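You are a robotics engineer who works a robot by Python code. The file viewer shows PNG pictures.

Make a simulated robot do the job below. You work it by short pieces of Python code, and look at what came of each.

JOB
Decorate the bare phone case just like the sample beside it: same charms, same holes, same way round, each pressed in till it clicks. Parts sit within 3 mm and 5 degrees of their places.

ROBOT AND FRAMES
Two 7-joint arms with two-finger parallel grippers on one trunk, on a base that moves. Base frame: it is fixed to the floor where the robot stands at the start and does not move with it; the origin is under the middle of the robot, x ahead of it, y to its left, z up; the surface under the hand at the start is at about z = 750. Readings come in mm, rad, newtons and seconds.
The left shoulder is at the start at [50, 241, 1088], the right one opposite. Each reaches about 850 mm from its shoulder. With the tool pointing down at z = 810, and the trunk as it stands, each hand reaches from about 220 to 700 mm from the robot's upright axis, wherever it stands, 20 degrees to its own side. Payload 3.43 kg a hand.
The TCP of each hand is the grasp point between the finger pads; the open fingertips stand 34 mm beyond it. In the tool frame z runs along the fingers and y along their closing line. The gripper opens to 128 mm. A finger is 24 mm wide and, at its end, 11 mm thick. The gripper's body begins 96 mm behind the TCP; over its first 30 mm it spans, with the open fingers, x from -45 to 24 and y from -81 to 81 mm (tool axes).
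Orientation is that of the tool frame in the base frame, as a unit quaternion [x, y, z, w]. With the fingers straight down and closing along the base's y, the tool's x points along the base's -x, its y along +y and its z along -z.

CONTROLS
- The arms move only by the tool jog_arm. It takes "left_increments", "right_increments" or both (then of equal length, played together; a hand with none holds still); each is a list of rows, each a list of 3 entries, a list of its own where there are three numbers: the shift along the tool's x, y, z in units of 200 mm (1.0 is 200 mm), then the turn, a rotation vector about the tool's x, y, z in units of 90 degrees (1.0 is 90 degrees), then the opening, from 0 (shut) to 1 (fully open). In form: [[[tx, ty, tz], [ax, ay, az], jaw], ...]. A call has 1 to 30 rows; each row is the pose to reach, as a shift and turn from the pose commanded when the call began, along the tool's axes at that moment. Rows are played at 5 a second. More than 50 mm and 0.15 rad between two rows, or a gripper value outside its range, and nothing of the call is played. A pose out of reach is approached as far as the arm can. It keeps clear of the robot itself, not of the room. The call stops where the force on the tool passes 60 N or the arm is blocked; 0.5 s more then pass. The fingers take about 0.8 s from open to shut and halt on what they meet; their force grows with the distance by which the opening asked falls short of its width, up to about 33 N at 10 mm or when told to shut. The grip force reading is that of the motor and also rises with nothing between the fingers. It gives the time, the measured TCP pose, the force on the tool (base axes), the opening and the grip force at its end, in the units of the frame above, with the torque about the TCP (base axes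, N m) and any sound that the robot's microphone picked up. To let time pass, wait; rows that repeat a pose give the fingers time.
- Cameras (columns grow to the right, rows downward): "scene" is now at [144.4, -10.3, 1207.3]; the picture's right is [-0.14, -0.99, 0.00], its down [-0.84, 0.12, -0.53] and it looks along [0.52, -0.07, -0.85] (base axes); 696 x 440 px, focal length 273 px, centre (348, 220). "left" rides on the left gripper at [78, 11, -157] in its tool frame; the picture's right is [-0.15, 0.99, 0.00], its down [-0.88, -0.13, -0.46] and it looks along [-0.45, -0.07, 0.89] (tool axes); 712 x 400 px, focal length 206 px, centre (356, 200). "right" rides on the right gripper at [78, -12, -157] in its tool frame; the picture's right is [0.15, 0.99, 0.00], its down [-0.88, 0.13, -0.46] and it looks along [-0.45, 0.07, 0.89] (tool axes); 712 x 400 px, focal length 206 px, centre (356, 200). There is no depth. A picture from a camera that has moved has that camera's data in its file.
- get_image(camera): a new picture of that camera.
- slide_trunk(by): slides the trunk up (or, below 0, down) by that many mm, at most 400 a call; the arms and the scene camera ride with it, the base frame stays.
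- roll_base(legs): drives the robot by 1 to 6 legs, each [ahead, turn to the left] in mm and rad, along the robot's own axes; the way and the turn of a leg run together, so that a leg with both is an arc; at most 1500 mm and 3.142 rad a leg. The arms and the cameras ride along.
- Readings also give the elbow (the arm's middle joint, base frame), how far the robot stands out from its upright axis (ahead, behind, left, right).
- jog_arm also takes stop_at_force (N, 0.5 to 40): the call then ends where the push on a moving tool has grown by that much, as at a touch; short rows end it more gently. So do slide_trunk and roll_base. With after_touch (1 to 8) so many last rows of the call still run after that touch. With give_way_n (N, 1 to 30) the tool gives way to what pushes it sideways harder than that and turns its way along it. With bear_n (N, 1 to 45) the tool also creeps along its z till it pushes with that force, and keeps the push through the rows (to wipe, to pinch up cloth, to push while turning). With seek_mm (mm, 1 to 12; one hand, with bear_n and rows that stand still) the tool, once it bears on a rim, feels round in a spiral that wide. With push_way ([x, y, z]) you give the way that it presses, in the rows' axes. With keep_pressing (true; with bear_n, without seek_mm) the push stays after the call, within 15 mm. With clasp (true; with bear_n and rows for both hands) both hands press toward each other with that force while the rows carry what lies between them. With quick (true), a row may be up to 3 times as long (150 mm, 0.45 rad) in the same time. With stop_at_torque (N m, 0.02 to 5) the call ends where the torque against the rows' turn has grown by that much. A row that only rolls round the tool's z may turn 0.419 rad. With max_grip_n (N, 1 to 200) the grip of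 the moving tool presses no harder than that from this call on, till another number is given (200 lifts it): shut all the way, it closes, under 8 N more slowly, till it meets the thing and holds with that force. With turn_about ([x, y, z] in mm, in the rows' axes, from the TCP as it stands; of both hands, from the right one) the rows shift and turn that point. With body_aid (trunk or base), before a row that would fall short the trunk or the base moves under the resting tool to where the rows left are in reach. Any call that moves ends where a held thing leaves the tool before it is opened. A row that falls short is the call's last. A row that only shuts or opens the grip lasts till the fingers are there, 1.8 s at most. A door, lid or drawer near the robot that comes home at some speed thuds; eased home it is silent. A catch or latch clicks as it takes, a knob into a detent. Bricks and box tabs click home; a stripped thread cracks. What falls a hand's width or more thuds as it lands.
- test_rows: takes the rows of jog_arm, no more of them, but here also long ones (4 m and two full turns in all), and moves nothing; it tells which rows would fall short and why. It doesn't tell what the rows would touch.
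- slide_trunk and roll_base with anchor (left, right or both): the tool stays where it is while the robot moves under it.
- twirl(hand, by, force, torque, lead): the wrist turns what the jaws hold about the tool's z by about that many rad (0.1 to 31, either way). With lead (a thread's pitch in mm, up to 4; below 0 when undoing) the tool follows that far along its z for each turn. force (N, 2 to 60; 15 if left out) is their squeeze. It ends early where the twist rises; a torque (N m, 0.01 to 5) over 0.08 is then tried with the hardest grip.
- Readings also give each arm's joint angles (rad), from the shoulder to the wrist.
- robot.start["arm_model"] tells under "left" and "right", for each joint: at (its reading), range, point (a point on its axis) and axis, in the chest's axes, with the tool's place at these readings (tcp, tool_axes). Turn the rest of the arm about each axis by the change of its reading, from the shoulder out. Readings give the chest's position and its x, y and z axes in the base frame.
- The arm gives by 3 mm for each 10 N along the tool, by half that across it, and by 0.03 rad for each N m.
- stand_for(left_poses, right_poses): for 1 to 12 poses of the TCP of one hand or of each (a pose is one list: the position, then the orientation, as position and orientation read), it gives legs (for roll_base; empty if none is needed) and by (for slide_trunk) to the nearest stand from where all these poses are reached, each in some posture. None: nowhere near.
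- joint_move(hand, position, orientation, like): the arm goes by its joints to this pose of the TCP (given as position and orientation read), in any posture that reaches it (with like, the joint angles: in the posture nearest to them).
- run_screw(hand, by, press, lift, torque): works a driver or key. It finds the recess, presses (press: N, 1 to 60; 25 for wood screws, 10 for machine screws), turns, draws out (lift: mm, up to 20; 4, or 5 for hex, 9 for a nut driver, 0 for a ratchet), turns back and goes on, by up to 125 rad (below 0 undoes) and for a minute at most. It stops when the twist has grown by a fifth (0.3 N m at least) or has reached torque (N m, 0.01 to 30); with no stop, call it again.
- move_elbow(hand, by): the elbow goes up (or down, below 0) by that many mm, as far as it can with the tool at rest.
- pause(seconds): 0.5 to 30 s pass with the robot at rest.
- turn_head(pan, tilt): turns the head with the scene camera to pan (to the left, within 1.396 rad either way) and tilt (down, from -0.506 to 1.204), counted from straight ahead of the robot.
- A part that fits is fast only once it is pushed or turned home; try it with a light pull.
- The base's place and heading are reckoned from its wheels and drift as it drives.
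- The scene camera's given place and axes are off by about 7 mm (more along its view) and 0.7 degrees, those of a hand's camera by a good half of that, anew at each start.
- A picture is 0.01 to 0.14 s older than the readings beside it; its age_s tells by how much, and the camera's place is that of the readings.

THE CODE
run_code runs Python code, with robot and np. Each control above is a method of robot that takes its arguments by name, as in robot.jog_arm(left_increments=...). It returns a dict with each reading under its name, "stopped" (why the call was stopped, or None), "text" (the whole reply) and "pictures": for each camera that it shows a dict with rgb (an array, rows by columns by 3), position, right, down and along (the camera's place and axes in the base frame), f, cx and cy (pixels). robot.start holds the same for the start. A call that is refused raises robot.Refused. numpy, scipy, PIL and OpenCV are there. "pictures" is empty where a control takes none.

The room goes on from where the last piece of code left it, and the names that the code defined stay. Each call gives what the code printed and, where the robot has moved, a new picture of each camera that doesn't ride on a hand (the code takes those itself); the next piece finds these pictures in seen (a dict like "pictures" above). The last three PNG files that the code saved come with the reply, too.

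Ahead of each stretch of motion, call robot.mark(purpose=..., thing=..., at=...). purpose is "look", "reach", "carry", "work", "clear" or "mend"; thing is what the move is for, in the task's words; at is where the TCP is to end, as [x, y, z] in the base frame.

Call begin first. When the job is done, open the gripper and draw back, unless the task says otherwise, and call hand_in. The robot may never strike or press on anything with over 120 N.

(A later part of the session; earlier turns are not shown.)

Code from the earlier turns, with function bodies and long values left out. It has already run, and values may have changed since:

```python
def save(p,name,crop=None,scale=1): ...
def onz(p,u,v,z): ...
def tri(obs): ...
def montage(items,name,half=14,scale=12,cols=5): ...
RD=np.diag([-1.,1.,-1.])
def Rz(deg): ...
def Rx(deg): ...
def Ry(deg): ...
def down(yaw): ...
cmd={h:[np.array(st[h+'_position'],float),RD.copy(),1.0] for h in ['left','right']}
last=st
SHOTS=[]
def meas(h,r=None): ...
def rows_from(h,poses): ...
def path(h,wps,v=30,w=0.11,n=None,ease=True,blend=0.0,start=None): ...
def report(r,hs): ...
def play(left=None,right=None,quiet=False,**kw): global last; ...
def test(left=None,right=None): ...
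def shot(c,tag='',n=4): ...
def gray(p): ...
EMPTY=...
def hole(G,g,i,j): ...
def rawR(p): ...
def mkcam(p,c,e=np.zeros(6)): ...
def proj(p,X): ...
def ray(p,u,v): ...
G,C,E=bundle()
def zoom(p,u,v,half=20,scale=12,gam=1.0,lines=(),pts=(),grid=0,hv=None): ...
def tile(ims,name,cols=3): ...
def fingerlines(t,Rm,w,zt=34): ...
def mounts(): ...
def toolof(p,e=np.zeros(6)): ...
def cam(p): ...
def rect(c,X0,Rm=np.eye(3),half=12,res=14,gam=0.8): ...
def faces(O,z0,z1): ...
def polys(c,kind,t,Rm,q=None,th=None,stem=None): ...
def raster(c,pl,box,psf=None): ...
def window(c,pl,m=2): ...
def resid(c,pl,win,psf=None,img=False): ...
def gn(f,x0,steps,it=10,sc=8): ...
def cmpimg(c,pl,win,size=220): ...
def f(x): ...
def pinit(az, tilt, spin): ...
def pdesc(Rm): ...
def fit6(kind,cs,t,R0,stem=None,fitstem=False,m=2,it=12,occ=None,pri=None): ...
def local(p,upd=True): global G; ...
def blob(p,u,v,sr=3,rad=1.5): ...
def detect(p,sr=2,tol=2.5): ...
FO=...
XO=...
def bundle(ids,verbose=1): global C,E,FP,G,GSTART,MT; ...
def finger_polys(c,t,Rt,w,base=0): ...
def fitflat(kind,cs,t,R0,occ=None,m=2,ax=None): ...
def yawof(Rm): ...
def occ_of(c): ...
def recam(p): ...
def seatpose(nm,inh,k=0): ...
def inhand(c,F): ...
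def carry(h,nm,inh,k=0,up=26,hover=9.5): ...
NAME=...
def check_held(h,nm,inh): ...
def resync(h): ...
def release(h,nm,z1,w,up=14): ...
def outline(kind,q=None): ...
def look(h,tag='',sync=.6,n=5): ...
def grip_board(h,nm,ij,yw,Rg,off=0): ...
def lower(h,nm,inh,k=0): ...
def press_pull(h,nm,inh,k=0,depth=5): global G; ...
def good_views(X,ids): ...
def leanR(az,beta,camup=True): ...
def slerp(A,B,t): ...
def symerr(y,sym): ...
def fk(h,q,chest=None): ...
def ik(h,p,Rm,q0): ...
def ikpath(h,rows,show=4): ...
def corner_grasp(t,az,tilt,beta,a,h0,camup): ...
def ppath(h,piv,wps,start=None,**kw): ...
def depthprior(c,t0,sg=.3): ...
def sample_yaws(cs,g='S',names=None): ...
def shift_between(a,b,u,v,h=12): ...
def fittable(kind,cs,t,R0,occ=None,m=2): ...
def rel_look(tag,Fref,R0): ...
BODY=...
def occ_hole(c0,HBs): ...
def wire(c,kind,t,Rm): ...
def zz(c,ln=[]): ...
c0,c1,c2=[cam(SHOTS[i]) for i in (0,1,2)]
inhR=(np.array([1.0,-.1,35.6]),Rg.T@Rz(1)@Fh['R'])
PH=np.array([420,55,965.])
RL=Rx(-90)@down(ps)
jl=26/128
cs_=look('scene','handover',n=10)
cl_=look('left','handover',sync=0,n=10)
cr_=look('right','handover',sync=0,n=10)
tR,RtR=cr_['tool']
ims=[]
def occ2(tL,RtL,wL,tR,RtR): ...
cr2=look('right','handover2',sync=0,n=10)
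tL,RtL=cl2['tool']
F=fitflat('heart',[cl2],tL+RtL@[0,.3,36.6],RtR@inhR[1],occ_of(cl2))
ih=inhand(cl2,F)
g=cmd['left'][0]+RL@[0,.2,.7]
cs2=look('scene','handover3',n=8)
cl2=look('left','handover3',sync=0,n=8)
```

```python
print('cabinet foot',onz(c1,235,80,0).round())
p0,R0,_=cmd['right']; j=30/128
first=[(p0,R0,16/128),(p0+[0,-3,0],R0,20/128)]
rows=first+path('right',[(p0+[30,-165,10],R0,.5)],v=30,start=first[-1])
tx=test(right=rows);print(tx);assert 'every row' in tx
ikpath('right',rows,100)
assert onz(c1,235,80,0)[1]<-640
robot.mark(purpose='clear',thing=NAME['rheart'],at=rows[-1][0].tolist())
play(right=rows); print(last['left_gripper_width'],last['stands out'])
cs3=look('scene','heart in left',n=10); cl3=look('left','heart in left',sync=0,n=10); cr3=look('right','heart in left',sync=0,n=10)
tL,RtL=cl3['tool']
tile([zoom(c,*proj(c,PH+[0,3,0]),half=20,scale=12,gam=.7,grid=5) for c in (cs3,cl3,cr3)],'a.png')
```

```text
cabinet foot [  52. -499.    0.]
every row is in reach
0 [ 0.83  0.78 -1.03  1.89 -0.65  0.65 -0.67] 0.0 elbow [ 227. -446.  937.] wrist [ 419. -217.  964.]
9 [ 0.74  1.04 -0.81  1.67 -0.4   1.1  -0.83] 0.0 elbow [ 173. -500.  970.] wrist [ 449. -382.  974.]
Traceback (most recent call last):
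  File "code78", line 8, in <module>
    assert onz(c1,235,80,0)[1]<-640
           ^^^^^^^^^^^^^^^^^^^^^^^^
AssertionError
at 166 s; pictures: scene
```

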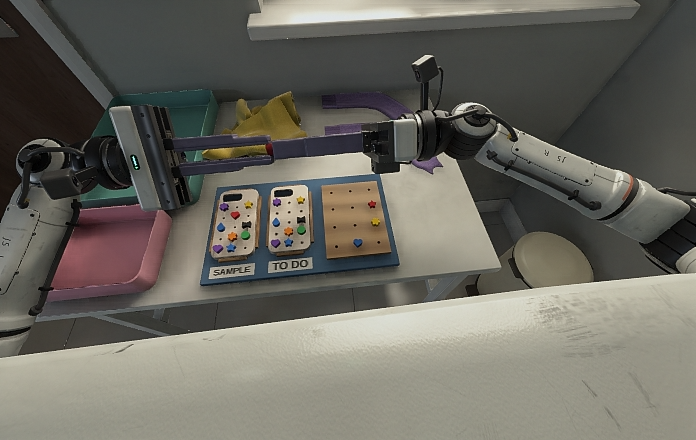

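```python
foot=onz(cl_,623,163,0); print('foot',foot.round())
d=ray(cl_,430.7,54.7); o=cl_['position']; s_=np.linalg.norm((foot-o)[:2])/np.linalg.norm(d[:2]); print('top',(o+s_*d).round())
tile([zoom(c,520,100,half=130,hv=100,scale=2.7,gam=.8,grid=20) for c in (cl_,cl2)]+[zoom(cam(SHOTS[8]),150,70,half=130,hv=70,scale=2.7,gam=.8,grid=20)],'a.png',2)
for tgt_,Rt_ in (([480,-150,965],R0),([470,-150,940],Rx(-35)@R0)):
    ikpath('right',path('right',[(tgt_,Rt_,.5)]),100)
```

```text
foot [  34. -507.    0.]
top [ 142. -544.  858.]
0 [ 0.82  0.79 -1.02  1.88 -0.64  0.67 -0.68] 0.0 elbow [ 225. -449.  937.] wrist [ 422. -223.  964.]
8 [ 0.8   0.95 -0.84  1.51 -0.43  1.18 -0.83] 0.0 elbow [ 196. -485.  963.] wrist [ 480. -386.  965.]
0 [ 0.85  0.8  -1.04  1.89 -0.66  0.66 -0.65] 0.0 elbow [ 227. -451.  943.] wrist [ 421. -223.  969.]
8 [ 1.23  1.04 -1.16  1.7  -0.91  1.17 -0.37] 0.0 elbow [ 215. -498. 1037.] wrist [ 470. -343. 1075.]
at 166 s; pictures: a.png
```

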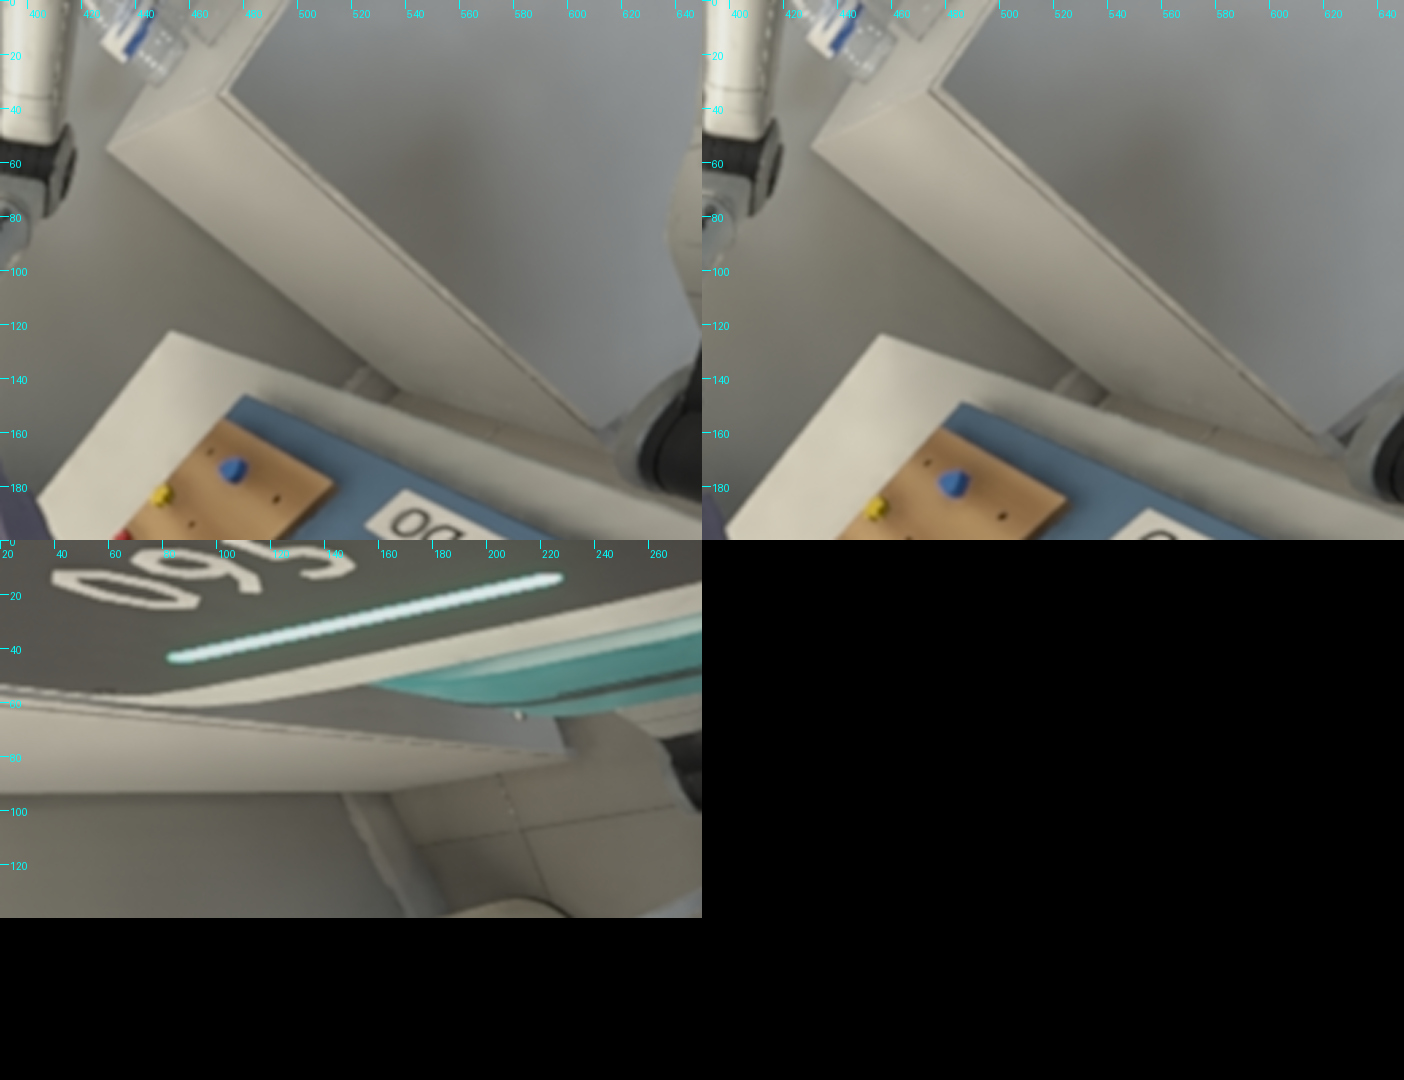

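```python
rows=first+path('right',[(p0+[2,-22,0],R0,.2),([480,-150,965],R0,.5)],v=30,blend=.5,start=first[-1])
tx=test(right=rows);print(tx);assert 'every row' in tx
robot.mark(purpose='clear',thing=NAME['rheart'],at=rows[-1][0].tolist())
play(right=rows); print(last['left_gripper_width'],last['stands out'],last['right_elbow'])
cs3=look('scene','heart in left',n=10); cl3=look('left','heart in left',sync=0,n=10); cr3=look('right','heart in left',sync=0,n=10)
tL,RtL=cl3['tool']
tile([zoom(c,*proj(c,PH+[0,3,0]),half=20,scale=12,gam=.7,grid=5) for c in (cs3,cl3,cr3)],'a.png')
```

```text
every row is in reach
right t 168.8 pos [ 480.5 -149.4  965.3] err [0.5 0.6 0.3] rot [-0.   -0.2  -0.18] F [-0.4, -0.1, -0.1] T [0.03, 0.0, 0.0] w 65.0 g 0.1 stop None
  extra {"right joints allow a turn about the tool's z of": [4.538, -2.443]}
14.1 [545.0, 280.0, 495.0, 555.0] [196.1, -485.8, 966.3]
shot 109 scene n 22 7 22 med 0.08 e [ 0.01 -0.11  0.04 -0.02  0.01  0.04] case [420.29  67.2   -1.06]
shot 110 left n 8 1 8 med 0.08 e [ 0.38  1.7   1.04 -0.03 -0.03 -0.01] case [420.29  67.2   -1.06]
  tool [419.75  91.09 961.95] vs cmd [ 0.88  2.19 -2.17] [ 0.12 -0.06 -0.16] vs read [-1.25  2.09 -1.45]
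shot 111 right few holes 2
  tool [ 479.26 -149.73  966.02] vs cmd [-0.74  0.27  1.02] [-0.12 -0.12 -0.02] vs read [-1.24 -0.33  0.72]
at 169 s; pictures: scene, a.png
```

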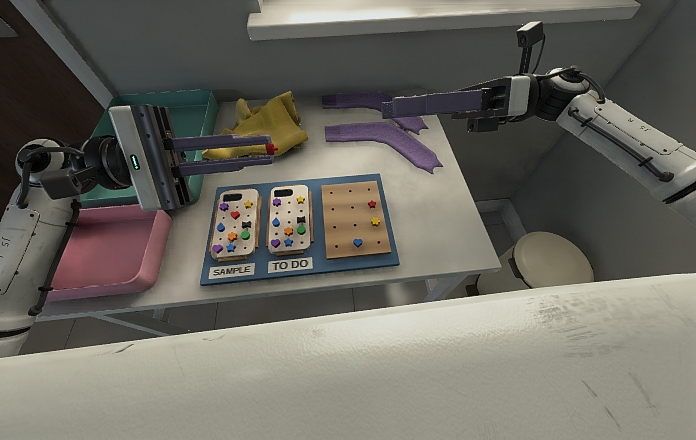

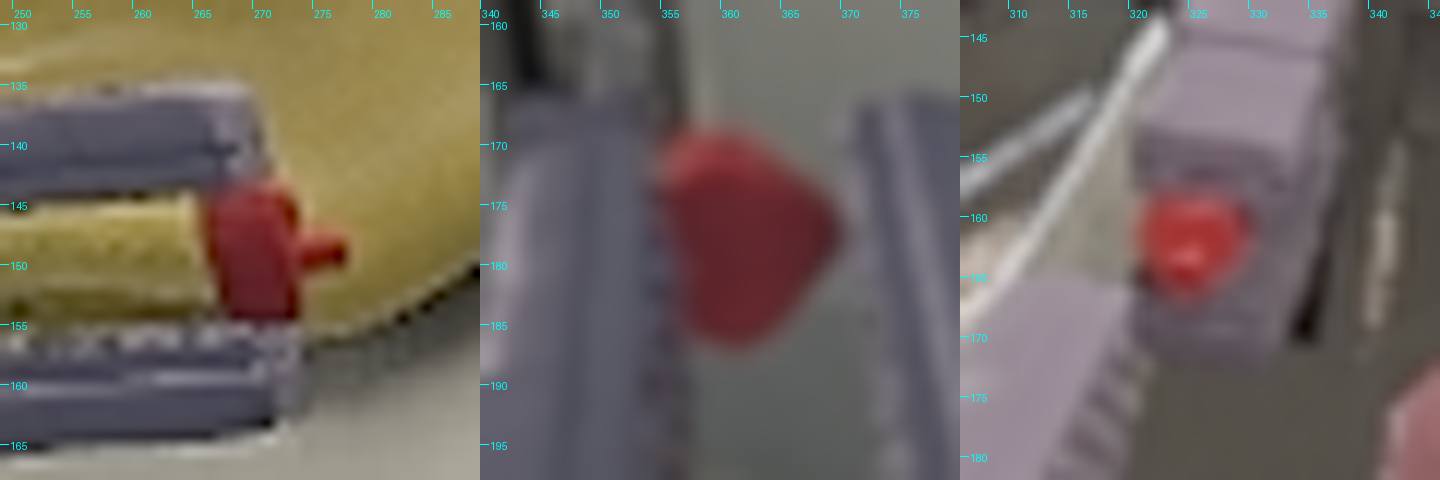

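```python
Rh=RD.T@Rz(-90)
F=fitflat('heart',[cl3],tL+RtL@[1,.3,37.0],RtL@Rh,occ_of(cl3)); inh=inhand(cl3,F); print(F['x'].round(2),inh[0].round(2),F['e'])
inh=(inh[0],Rh)
cmd['left'][0]+=np.array([.3,1.0,-1.2])
s,Rs=seatpose('rheart',inh); H=hole(G,'T',1,1); p0,R0,_=cmd['left']
rows=ppath('left',inh[0],[(H+[0,0,45],slerp(R0,Rs,.96),0),(H+[0,0,15],Rs,0)],v=26,w=.13,blend=1.0)+[(s+[0,0,10.5],Rs,0)]
print([int((p+BODY@Rm.T)[:,2].min()) for p,Rm,_ in rows])
tx=test(left=rows+[(s+[0,0,-5],Rs,0)]);print(len(rows),tx);ikpath('left',rows,5);assert 'every row' in tx
robot.mark(purpose='carry',thing=NAME['rheart'],at=rows[-1][0].tolist())
play(left=rows);print(last['left_joint angles'],last['left_elbow'])
cs_=look('scene','rheart over hole',n=10)
cd9,F,i2=check_held('left','rheart',inh); tL,RtL=cd9['tool']
tile([zoom(cd9,356,180,half=60,scale=5,gam=.8),zoom(cs_,*proj(cs_,H),half=25,scale=12,gam=.7,lines=[proj(cs_,l) for l in fingerlines(tL,RtL,15.3)]),cmpimg(*F['pl'][0]),rect(cd9,F['t']+[0,0,7.6],Rz(G[3]),res=20,gam=.7)],'a.png',2)
```

```text
[-0.11 -0.68  2.16] [ 1.68  0.41 37.  ] 4.609844060993779
[872, 874, 877, 882, 888, 895, 902, 910, 917, 924, 930, 935, 940, 942, 943, 939, 929, 922, 919, 914]
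20 every row is in reach
0 [ 0.36  0.66 -0.27  1.86 -0.98  1.19 -2.  ] 0.0 elbow [155. 428. 861.] wrist [418. 326. 965.]
5 [ 0.52  0.86 -0.43  2.06 -1.33  1.09 -1.43] 0.0 elbow [169. 472. 915.] wrist [ 388.  303. 1033.]
10 [ 0.92  0.72 -0.76  2.08 -1.76  1.49 -0.74] 0.0 elbow [250. 436. 951.] wrist [ 390.  211. 1092.]
15 [ 1.16  0.38 -1.07  1.76 -1.91  1.89 -0.4 ] 0.0 elbow [323. 341. 978.] wrist [ 437.   83. 1084.]
19 [ 1.14  0.35 -1.13  1.7  -1.95  1.88 -0.39] 0.0 elbow [323. 330. 970.] wrist [ 444.   68. 1055.]
left t 173.2 pos [444.2  68.6 818.2] err [ 0.   0.2 -0.7] rot [-0.08  0.08  0.09] F [-0.2, 0.3, -0.1] T [0.03, -0.04, -0.02] w 14.1 g 31.6 stop None
  extra {"left joints allow a turn about the tool's z of": [2.618, -3.316]}
[1.292, 0.401, -1.339, 1.698, -1.81, 1.719, -0.337] [335.1, 343.3, 1016.8]
shot 112 scene n 19 4 19 med 0.06 e [ 0.11 -0.18 -0.23  0.01  0.    0.01] case [420.25  66.96  -1.29]
shot 113 left n 12 4 12 med 0.08 e [ 0.93 -0.63  0.99 -0.2  -0.03  0.12] case [420.48  67.21  -0.99]
  tool [444.83  67.16 820.03] vs cmd [ 0.64 -1.29  1.14] [-0.01  0.17  0.04] vs read [ 0.63 -1.44  1.83]
in hand [ 1.66  0.2  37.  ] was [ 1.68  0.41 37.  ] yaw -0.61 dyaw 0.41 case -0.99 off hole [ 0.56 -1.31 11.64] e 7.4 [0.09 0.11 1.2 ]
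at 173 s; pictures: scene, a.png
```

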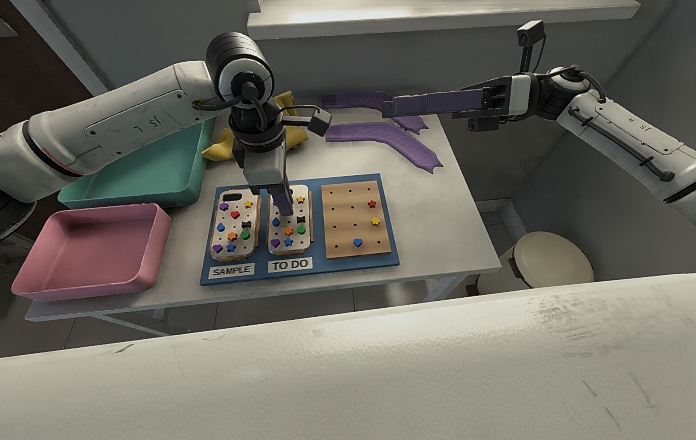

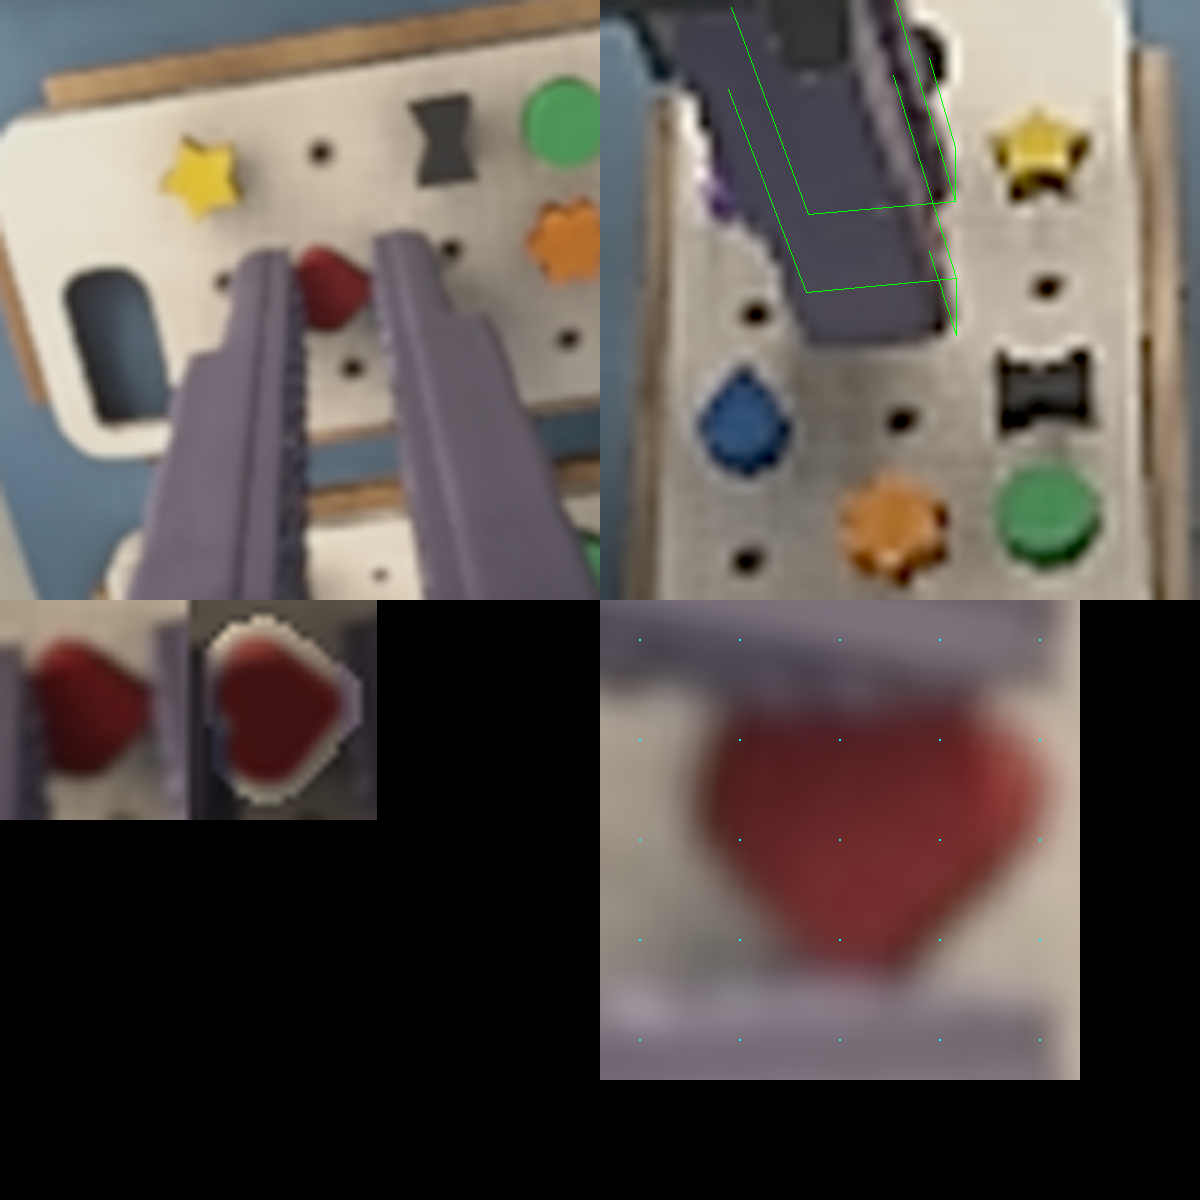

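```python
q=proj(cs_,tL+RtL@[11.5,7.65,34])+[-.45,.2]; q2=proj(cs_,tL+RtL@[-11.5,7.65,34])+[-.45,.3]
FO+=[(102,1,1,375.7,166.1,.4),(102,1,-1,347.0,170.3,.4)]
XO+=[(101,102,1,-1,248.7,140.2,.5),(101,102,-1,-1,252.7,139.6,.5),(101,102,1,1,253.0,161.8,.5),(101,102,-1,1,257.6,159.9,.5),(112,113,1,1,*q,.4),(112,113,-1,1,*q2,.6)]
Gold=G.copy(); oldrel=tL-H; oldcmd=cmd['left'][0]-H
bundle([0,1,2,3,6,7,8,9,11,12,13,18,20,24,25,28,33,40,44,54,55,61,63,81,92,101,102,105,110,112,113],0)
cd9=recam(cd9); tL,RtL=cd9['tool']; H=hole(G,'T',1,1); print(E[113].round(2),'tool rel',(tL-H).round(2),oldrel.round(2),'vs read',(tL-meas('left')[0]).round(2))
F=fitflat('heart',[cd9],tL+RtL@[1.5,.3,37.0],RtL@Rh,occ_of(cd9)); inh=(inhand(cd9,F)[0],Rh); print(inh[0].round(2),(F['t']-H).round(2),yawof(F['R'])-G[3])
sample_yaws([cd9],'T',['ystar','bow','oflower','bstar','pheart'])
```

```text
cost 306.1853396888896 FP [-0.5   0.67 -0.54]
[420.49  67.24 771.92  -0.98 422.57 171.64 771.81  -0.93 420.87 -60.08 767.74  -0.91  23.47  23.97  41.94  39.96]
[0.17 0.15 0.28 0.05 0.21 0.21 0.29 0.05 0.16 0.15 0.27 0.05 0.02 0.03 0.04 0.04]
scene [  4.98  -0.03 -19.58  -0.25  -0.53  -0.5 ] [0.48 0.47 0.55 0.05 0.05 0.05]
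left [-6.    2.05  1.51 -0.62 -0.47  0.21] [0.33 0.29 0.39 0.05 0.06 0.05]
right [ 1.54  0.51  0.51 -0.06  0.39 -0.17] [0.13 0.16 0.31 0.03 0.03 0.04]
tip eff [np.float64(33.94), np.float64(33.93)] {'left': array([  77.67,   12.11, -156.17]), 'right': array([  77.59,  -11.29, -156.96])}
[-0.06 -0.21  0.22 -0.13 -0.    0.07] tool rel [ 0.95  0.86 47.12] [ 1.08  0.39 48.64] vs read [ 0.7  -0.9   0.84]
[ 1.47  0.26 37.  ] [ 0.54 -0.64 10.12] 0.5217539220083751
T ystar rel yaw 0.12 +- 0.58 xy [-0.25  0.08] e 7.7
T bow rel yaw 2.1 +- 0.48 xy [-0.48  0.25] e 8.8
T oflower rel yaw 0.09 +- 0.72 xy [0.03 0.02] e 4.9
T bstar rel yaw -1.94 +- 0.53 xy [-0.26  0.43] e 5.1
T pheart rel yaw 2.36 +- 0.83 xy [-0.24  0.27] e 5.0
at 173 s; pictures: none, as the robot has not moved
```

```python
cmd['left'][0]=tL.copy()
r,ce9,F,i2=lower('left','rheart',inh)
if not r['stopped'] and abs(symerr(yawof(F['R']),360))<2.5:
    ok,z1,c1_=press_pull('left','rheart',inh,depth=4.7); print(ok)
tile([zoom(ce9,356,180,half=60,scale=5,gam=.8)],'a.png')
```

```text
left t 174.6 pos [443.   68.  809.3] err [-1.2 -0.3 -1.3] rot [0.49 0.16 0.  ] F [-0.2, 0.1, -0.4] T [-0.01, 0.01, 0.03] w 14.1 g 31.4 stop None
  extra {"left joints allow a turn about the tool's z of": [2.618, -3.491]}
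shot 114 left n 11 4 11 med 0.07 e [-0.01  0.82  0.22 -0.13 -0.01  0.  ] case [420.38  67.24  -0.92]
  tool [444.06  68.45 810.83] vs cmd [-0.19  0.15  0.21] [0.29 0.05 0.02] vs read [1.06 0.45 1.53]
in hand [ 1.37  0.31 37.  ] was [ 1.47  0.26 37.  ] yaw 0.44 dyaw 1.39 case -0.92 off hole [-0.16  0.41  1.9 ] e 5.8 [0.09 0.1  1.1 ]
left t 175.5 pos [443.   69.1 809.9] err [-1.1  0.7  5.7] rot [ 0.4  -0.25  0.17] F [-0.4, 1.7, 11.2] T [-0.04, 0.01, -0.02] w 14.1 g 31.1 stop None
  extra {"left joints allow a turn about the tool's z of": [2.618, -3.491], 'heard': 'snap'}
shot 115 left n 10 2 10 med 0.12 e [ 0.46  0.48  0.03 -0.06 -0.02 -0.03] case [420.38  67.24  -0.92]
  tool [444.21  68.25 809.7 ] vs cmd [ 0.08 -0.14  5.48] [ 0.22 -0.2   0.09] vs read [ 1.21 -0.85 -0.2 ]
HEARD snap z-seat 0.78
left t 176.3 pos [443.6  69.5 811.2] err [-0.5  1.1 -1.1] rot [0.08 0.08 0.17] F [0.9, -0.7, 0.2] T [-0.1, -0.02, 0.02] w 14.1 g 31.9 stop None
  extra {"left joints allow a turn about the tool's z of": [2.618, -3.491]}
shot 116 left n 10 2 10 med 0.11 e [ 0.6  -1.09 -1.14 -0.08 -0.04  0.09] case [420.37  67.25  -0.92]
  tool [444.21  68.18 811.22] vs cmd [ 0.08 -0.21 -1.08] [ 0.23 -0.09  0.04] vs read [ 0.61 -1.32  0.02]
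pull: case px [0.08 0.51] others px [1.   0.89 0.31 0.92 1.18 0.68 0.8  0.18] rose 1.52
False
at 176 s; pictures: scene, a.png
```

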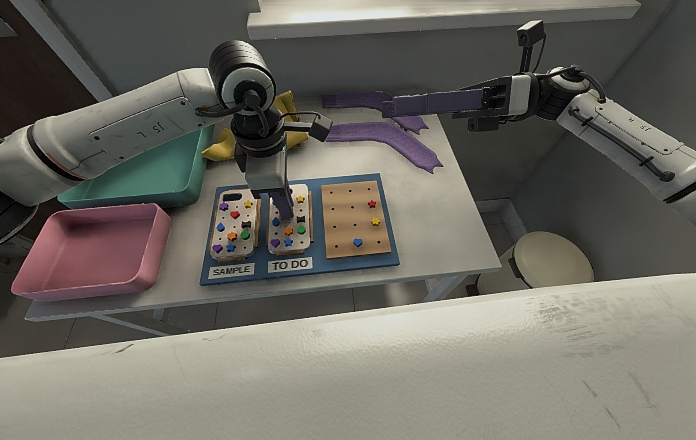

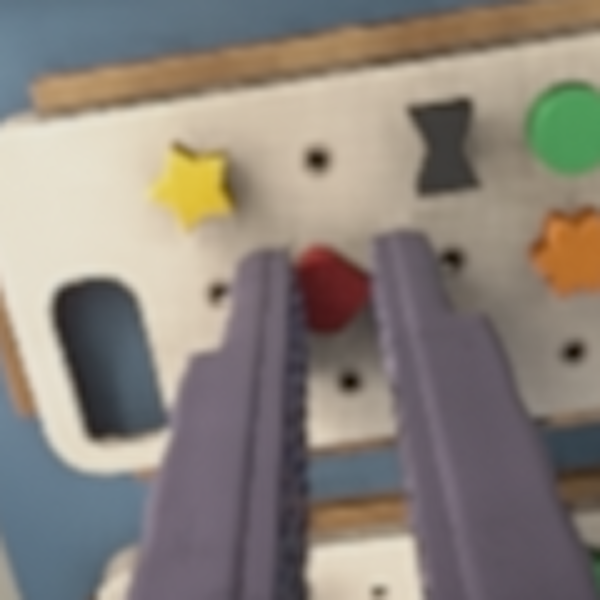

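```python
ca_,cb_=recam(SHOTS[115]),recam(SHOTS[116])
for nm,X in [('ystar',hole(G,'T',0,2)+[0,0,7]),('bow',hole(G,'T',2,2)+[0,0,7]),('hole12',hole(G,'T',1,2)),('hole10',hole(G,'T',1,0)),('cutout',hole(G,'T',0,1)+[26,3,0])),('orange',hole(G,'T',3,1)+[0,0,7]),('pheart',hole(G,'T',4,0)+[0,0,7])]:
    q=proj(ca_,X)
    print(nm,'moved',shift_between(115,116,*q,4 if nm=='hole10' else 7 if 'hole' in nm else 11),'if the case stayed down',(proj(cb_,X)-q).round(2))
```

```text
Traceback (most recent call last):
  File "code84", line 3
    for nm,X in [('ystar',hole(G,'T',0,2)+[0,0,7]),('bow',hole(G,'T',2,2)+[0,0,7]),('hole12',hole(G,'T',1,2)),('hole10',hole(G,'T',1,0)),('cutout',hole(G,'T',0,1)+[26,3,0])),('orange',hole(G,'T',3,1)+[0,0,7]),('pheart',hole(G,'T',4,0)+[0,0,7])]:
                                                                                                                                                                            ^
SyntaxError: closing parenthesis ')' does not match opening parenthesis '['
at 176 s; pictures: none, as the robot has not moved
```

```python
ca_,cb_=recam(SHOTS[115]),recam(SHOTS[116])
T=lambda i,j,d=(0,0,0): hole(G,'T',i,j)+np.array(d)
for nm,X,hh in [('ystar',T(0,2,(0,0,7)),11),('bow',T(2,2,(0,0,7)),11),('hole12',T(1,2),7),('hole10',T(1,0),4),('cutout',T(0,1,(26,3,0)),11),('orange',T(3,1,(0,0,7)),11),('pheart',T(4,0,(0,0,7)),11)]:
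    q=proj(ca_,X)
    print(nm,'moved',shift_between(115,116,*q,hh),'if the case stayed down',(proj(cb_,X)-q).round(2))
```

```text
ystar moved [0.14 0.07] if the case stayed down [ 0.09 -0.34]
bow moved [-0.04 -0.15] if the case stayed down [-0.29 -0.36]
hole12 moved [0.03 0.08] if the case stayed down [-0.1  -0.32]
hole10 moved [0.04 0.05] if the case stayed down [-0.1  -0.58]
cutout moved [-0.12  0.51] if the case stayed down [ 0.2  -0.45]
orange moved [-0.11 -0.26] if the case stayed down [-0.46 -0.53]
pheart moved [-0.38 -0.53] if the case stayed down [-0.61 -0.68]
at 176 s; pictures: none, as the robot has not moved
```

```python
p0,R0,_=cmd['left']; EMPTY['T'].remove((1,1))
robot.mark(purpose='clear',thing=NAME['rheart'],at=[400,270,950])
play(left=[(np.r_[p0[:2],z1+dz],R0,j/128) for dz,j in ((-.3,0),(-.3,21),(2,21),(9,21),(17,45),(25,80),(30,110))])
cs_=look('scene','final0',n=6); cfl=look('left','final',sync=0,n=12)
rows=path('left',[([400,270,950],R0,1.0)],v=32); tx=test(left=rows);print(tx);assert 'every row' in tx
play(left=rows)
cfs=look('scene','final',n=16); cfl2=look('left','final2',sync=0,n=12)
print('left cam');sample_yaws([cfl],'T')
print('left cam 2');sample_yaws([cfl2],'T');sample_yaws([cfl2],'S')
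print('scene');sample_yaws([cfs],'T');sample_yaws([cfs],'S')
tile([zoom(cfs,300,230,half=110,hv=65,scale=6,gam=.9)],'a.png')
tile([rect(cfl2,hole(G,'S',2,1)+[0,0,7.6],Rz(G[7]),half=62,res=5,gam=.9),rect(cfl,hole(G,'T',2,1)+[0,0,7.6],Rz(G[3]),half=62,res=5,gam=.9)],'b.png')
```

```text
left t 178.4 pos [443.3  70.6 839.4] err [-0.8  2.2 -0.3] rot [ 0.16 -0.    0.  ] F [0.5, 0.4, 0.5] T [0.0, -0.02, -0.02] w 109.7 g 0.1 stop None
  extra {"left joints allow a turn about the tool's z of": [2.618, -3.316]}
shot 117 scene n 18 3 18 med 0.06 e [ 0.11 -0.04 -0.25  0.   -0.    0.  ] case [420.37  67.23  -0.92]
shot 118 left n 17 6 17 med 0.09 e [ 0.52 -0.59 -0.21 -0.09 -0.01  0.11] case [420.5   67.07  -1.01]
  tool [444.26  68.22 840.37] vs cmd [ 0.13 -0.17  0.67] [ 0.24 -0.08  0.  ] vs read [ 0.96 -2.38  0.97]
every row is in reach
left t 181.0 pos [399.9 268.7 950.9] err [-0.1 -1.3  0.9] rot [ 0.24  0.08 -0.16] F [-0.2, 0.3, 0.2] T [-0.03, -0.01, -0.01] w 125.8 g 0.0 stop None
  extra {"left joints allow a turn about the tool's z of": [2.269, -3.491]}
shot 119 scene n 21 6 21 med 0.06 e [ 0.03  0.05 -0.03 -0.01 -0.01  0.  ] case [420.45  67.08  -1.  ]
shot 120 left n 6 0 6 med 0.06 e [ 0.03 -0.62  0.04 -0.03  0.   -0.02] case [420.45  67.08  -1.  ]
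  tool [400.59 267.97 951.36] vs cmd [ 0.59 -2.03  1.36] [ 0.31  0.12 -0.04] vs read [ 0.69 -0.73  0.46]
left cam
T pflower rel yaw 1.38 +- 1.01 xy [-0.05  0.63] e 7.1
T ystar rel yaw 0.1 +- 0.7 xy [-0.23  0.11] e 7.7
T rheart rel yaw 0.77 +- 0.9 xy [-0.26  0.43] e 5.9
T drop rel yaw -3.06 +- 1.09 xy [-0.75  0.34] e 5.9
T bow rel yaw 2.41 +- 0.41 xy [-0.48  0.25] e 6.8
T oflower rel yaw 0.23 +- 0.83 xy [-0.07 -0.05] e 5.8
T pheart rel yaw 6.25 +- 2.46 xy [-0.67  0.7 ] e 6.9
T bstar rel yaw -2.24 +- 1.42 xy [-0.28  0.64] e 8.4
left cam 2
S pflower rel yaw 0.15 +- 0.68 xy [-0.02  0.14] e 4.0
S ystar rel yaw 0.76 +- 1.05 xy [-0.26 -0.01] e 8.2
S rheart rel yaw 1.35 +- 1.03 xy [-0.47  0.15] e 5.5
S drop rel yaw -2.66 +- 1.56 xy [-1.03  0.22] e 5.9
S bow rel yaw 0.08 +- 0.72 xy [-0.5   0.23] e 9.0
S oflower rel yaw 0.51 +- 0.8 xy [-0.47  0.12] e 5.8
S pheart rel yaw 1.43 +- 1.63 xy [-0.93  0.59] e 7.2
S bstar rel yaw 0.93 +- 1.32 xy [0.03 0.32] e 7.0
scene
T pflower rel yaw 0.05 +- 2.12 xy [0.64 0.13] e 16.3
T ystar rel yaw -2.3 +- 0.85 xy [0.67 0.07] e 7.9
T rheart rel yaw 2.35 +- 1.12 xy [ 0.64 -0.07] e 8.0
T drop rel yaw -0.34 +- 1.39 xy [0.23 0.29] e 9.0
T bow rel yaw 0.08 +- 0.7 xy [0.41 0.01] e 8.8
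T oflower rel yaw -0.13 +- 0.91 xy [0.6  0.07] e 8.0
T pheart rel yaw 0.28 +- 1.41 xy [0.35 0.28] e 8.4
T bstar rel yaw -1.25 +- 1.09 xy [0.67 0.27] e 9.0
S pflower rel yaw -0.63 +- 1.92 xy [0.68 0.44] e 13.2
S ystar rel yaw -0.03 +- 0.9 xy [0.62 0.32] e 7.1
S rheart rel yaw -1.11 +- 1.23 xy [0.64 0.33] e 7.1
S drop rel yaw -0.04 +- 1.98 xy [0.38 0.44] e 8.7
S bow rel yaw 0.34 +- 0.91 xy [0.39 0.14] e 11.4
S oflower rel yaw 1.55 +- 1.12 xy [0.39 0.3 ] e 10.0
S pheart rel yaw 0.14 +- 1.56 xy [0.31 0.4 ] e 11.0
S bstar rel yaw -0.05 +- 0.9 xy [0.51 0.37] e 8.8
at 181 s; pictures: scene, a.png, b.png
```

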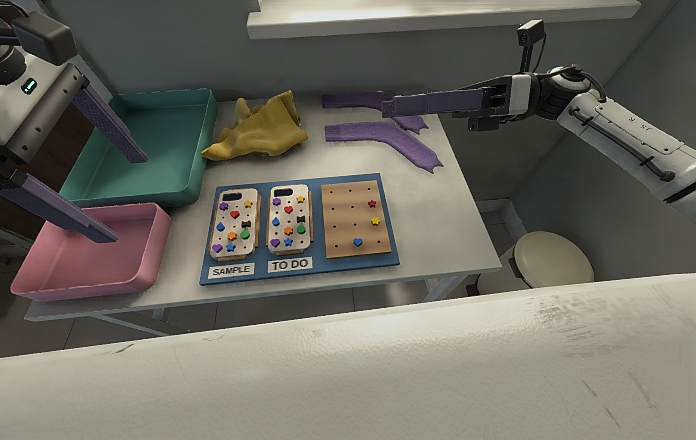

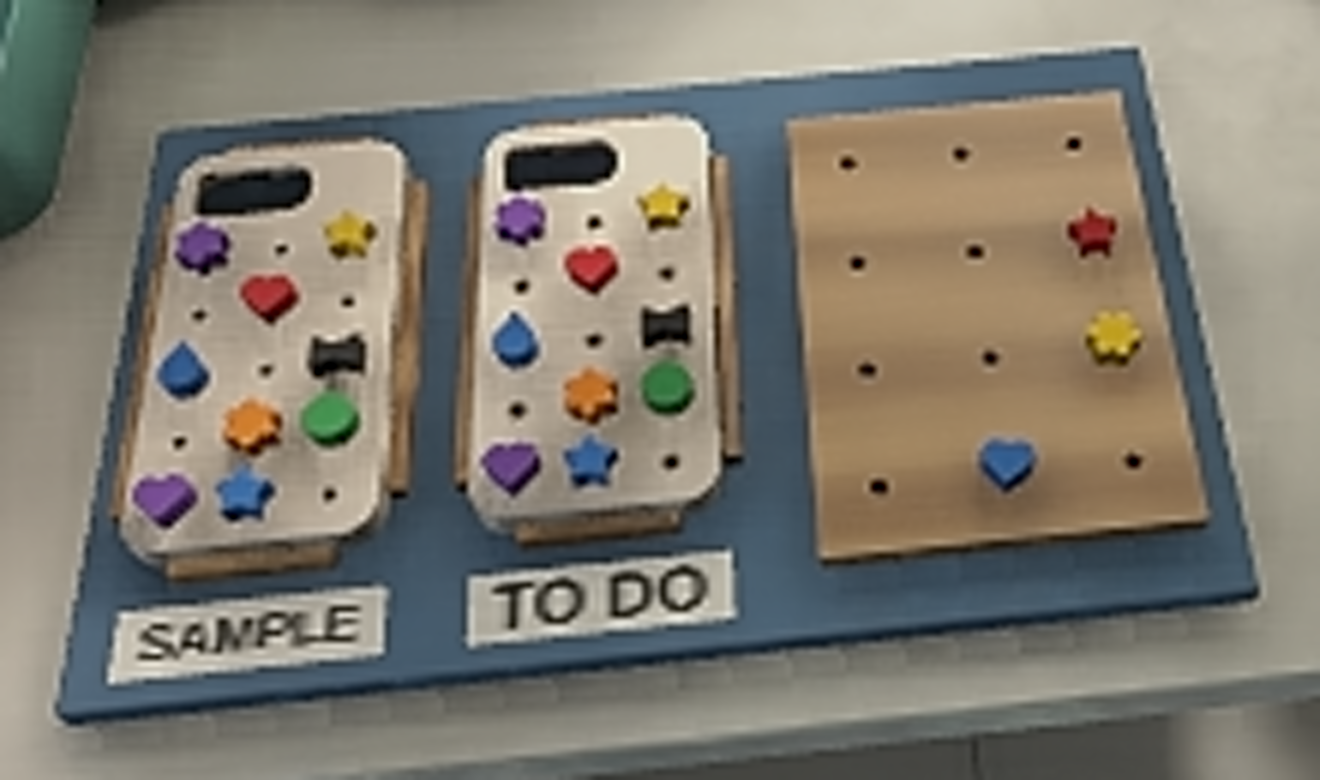

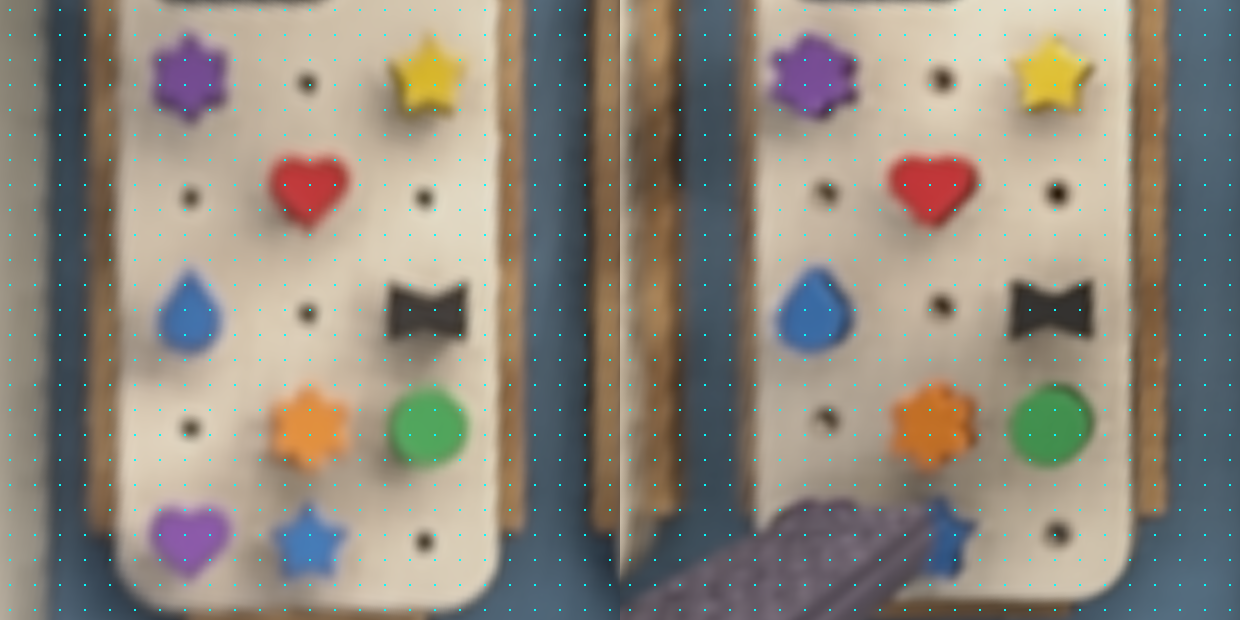

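Request:
hand_in()

```text
Handed in.
```

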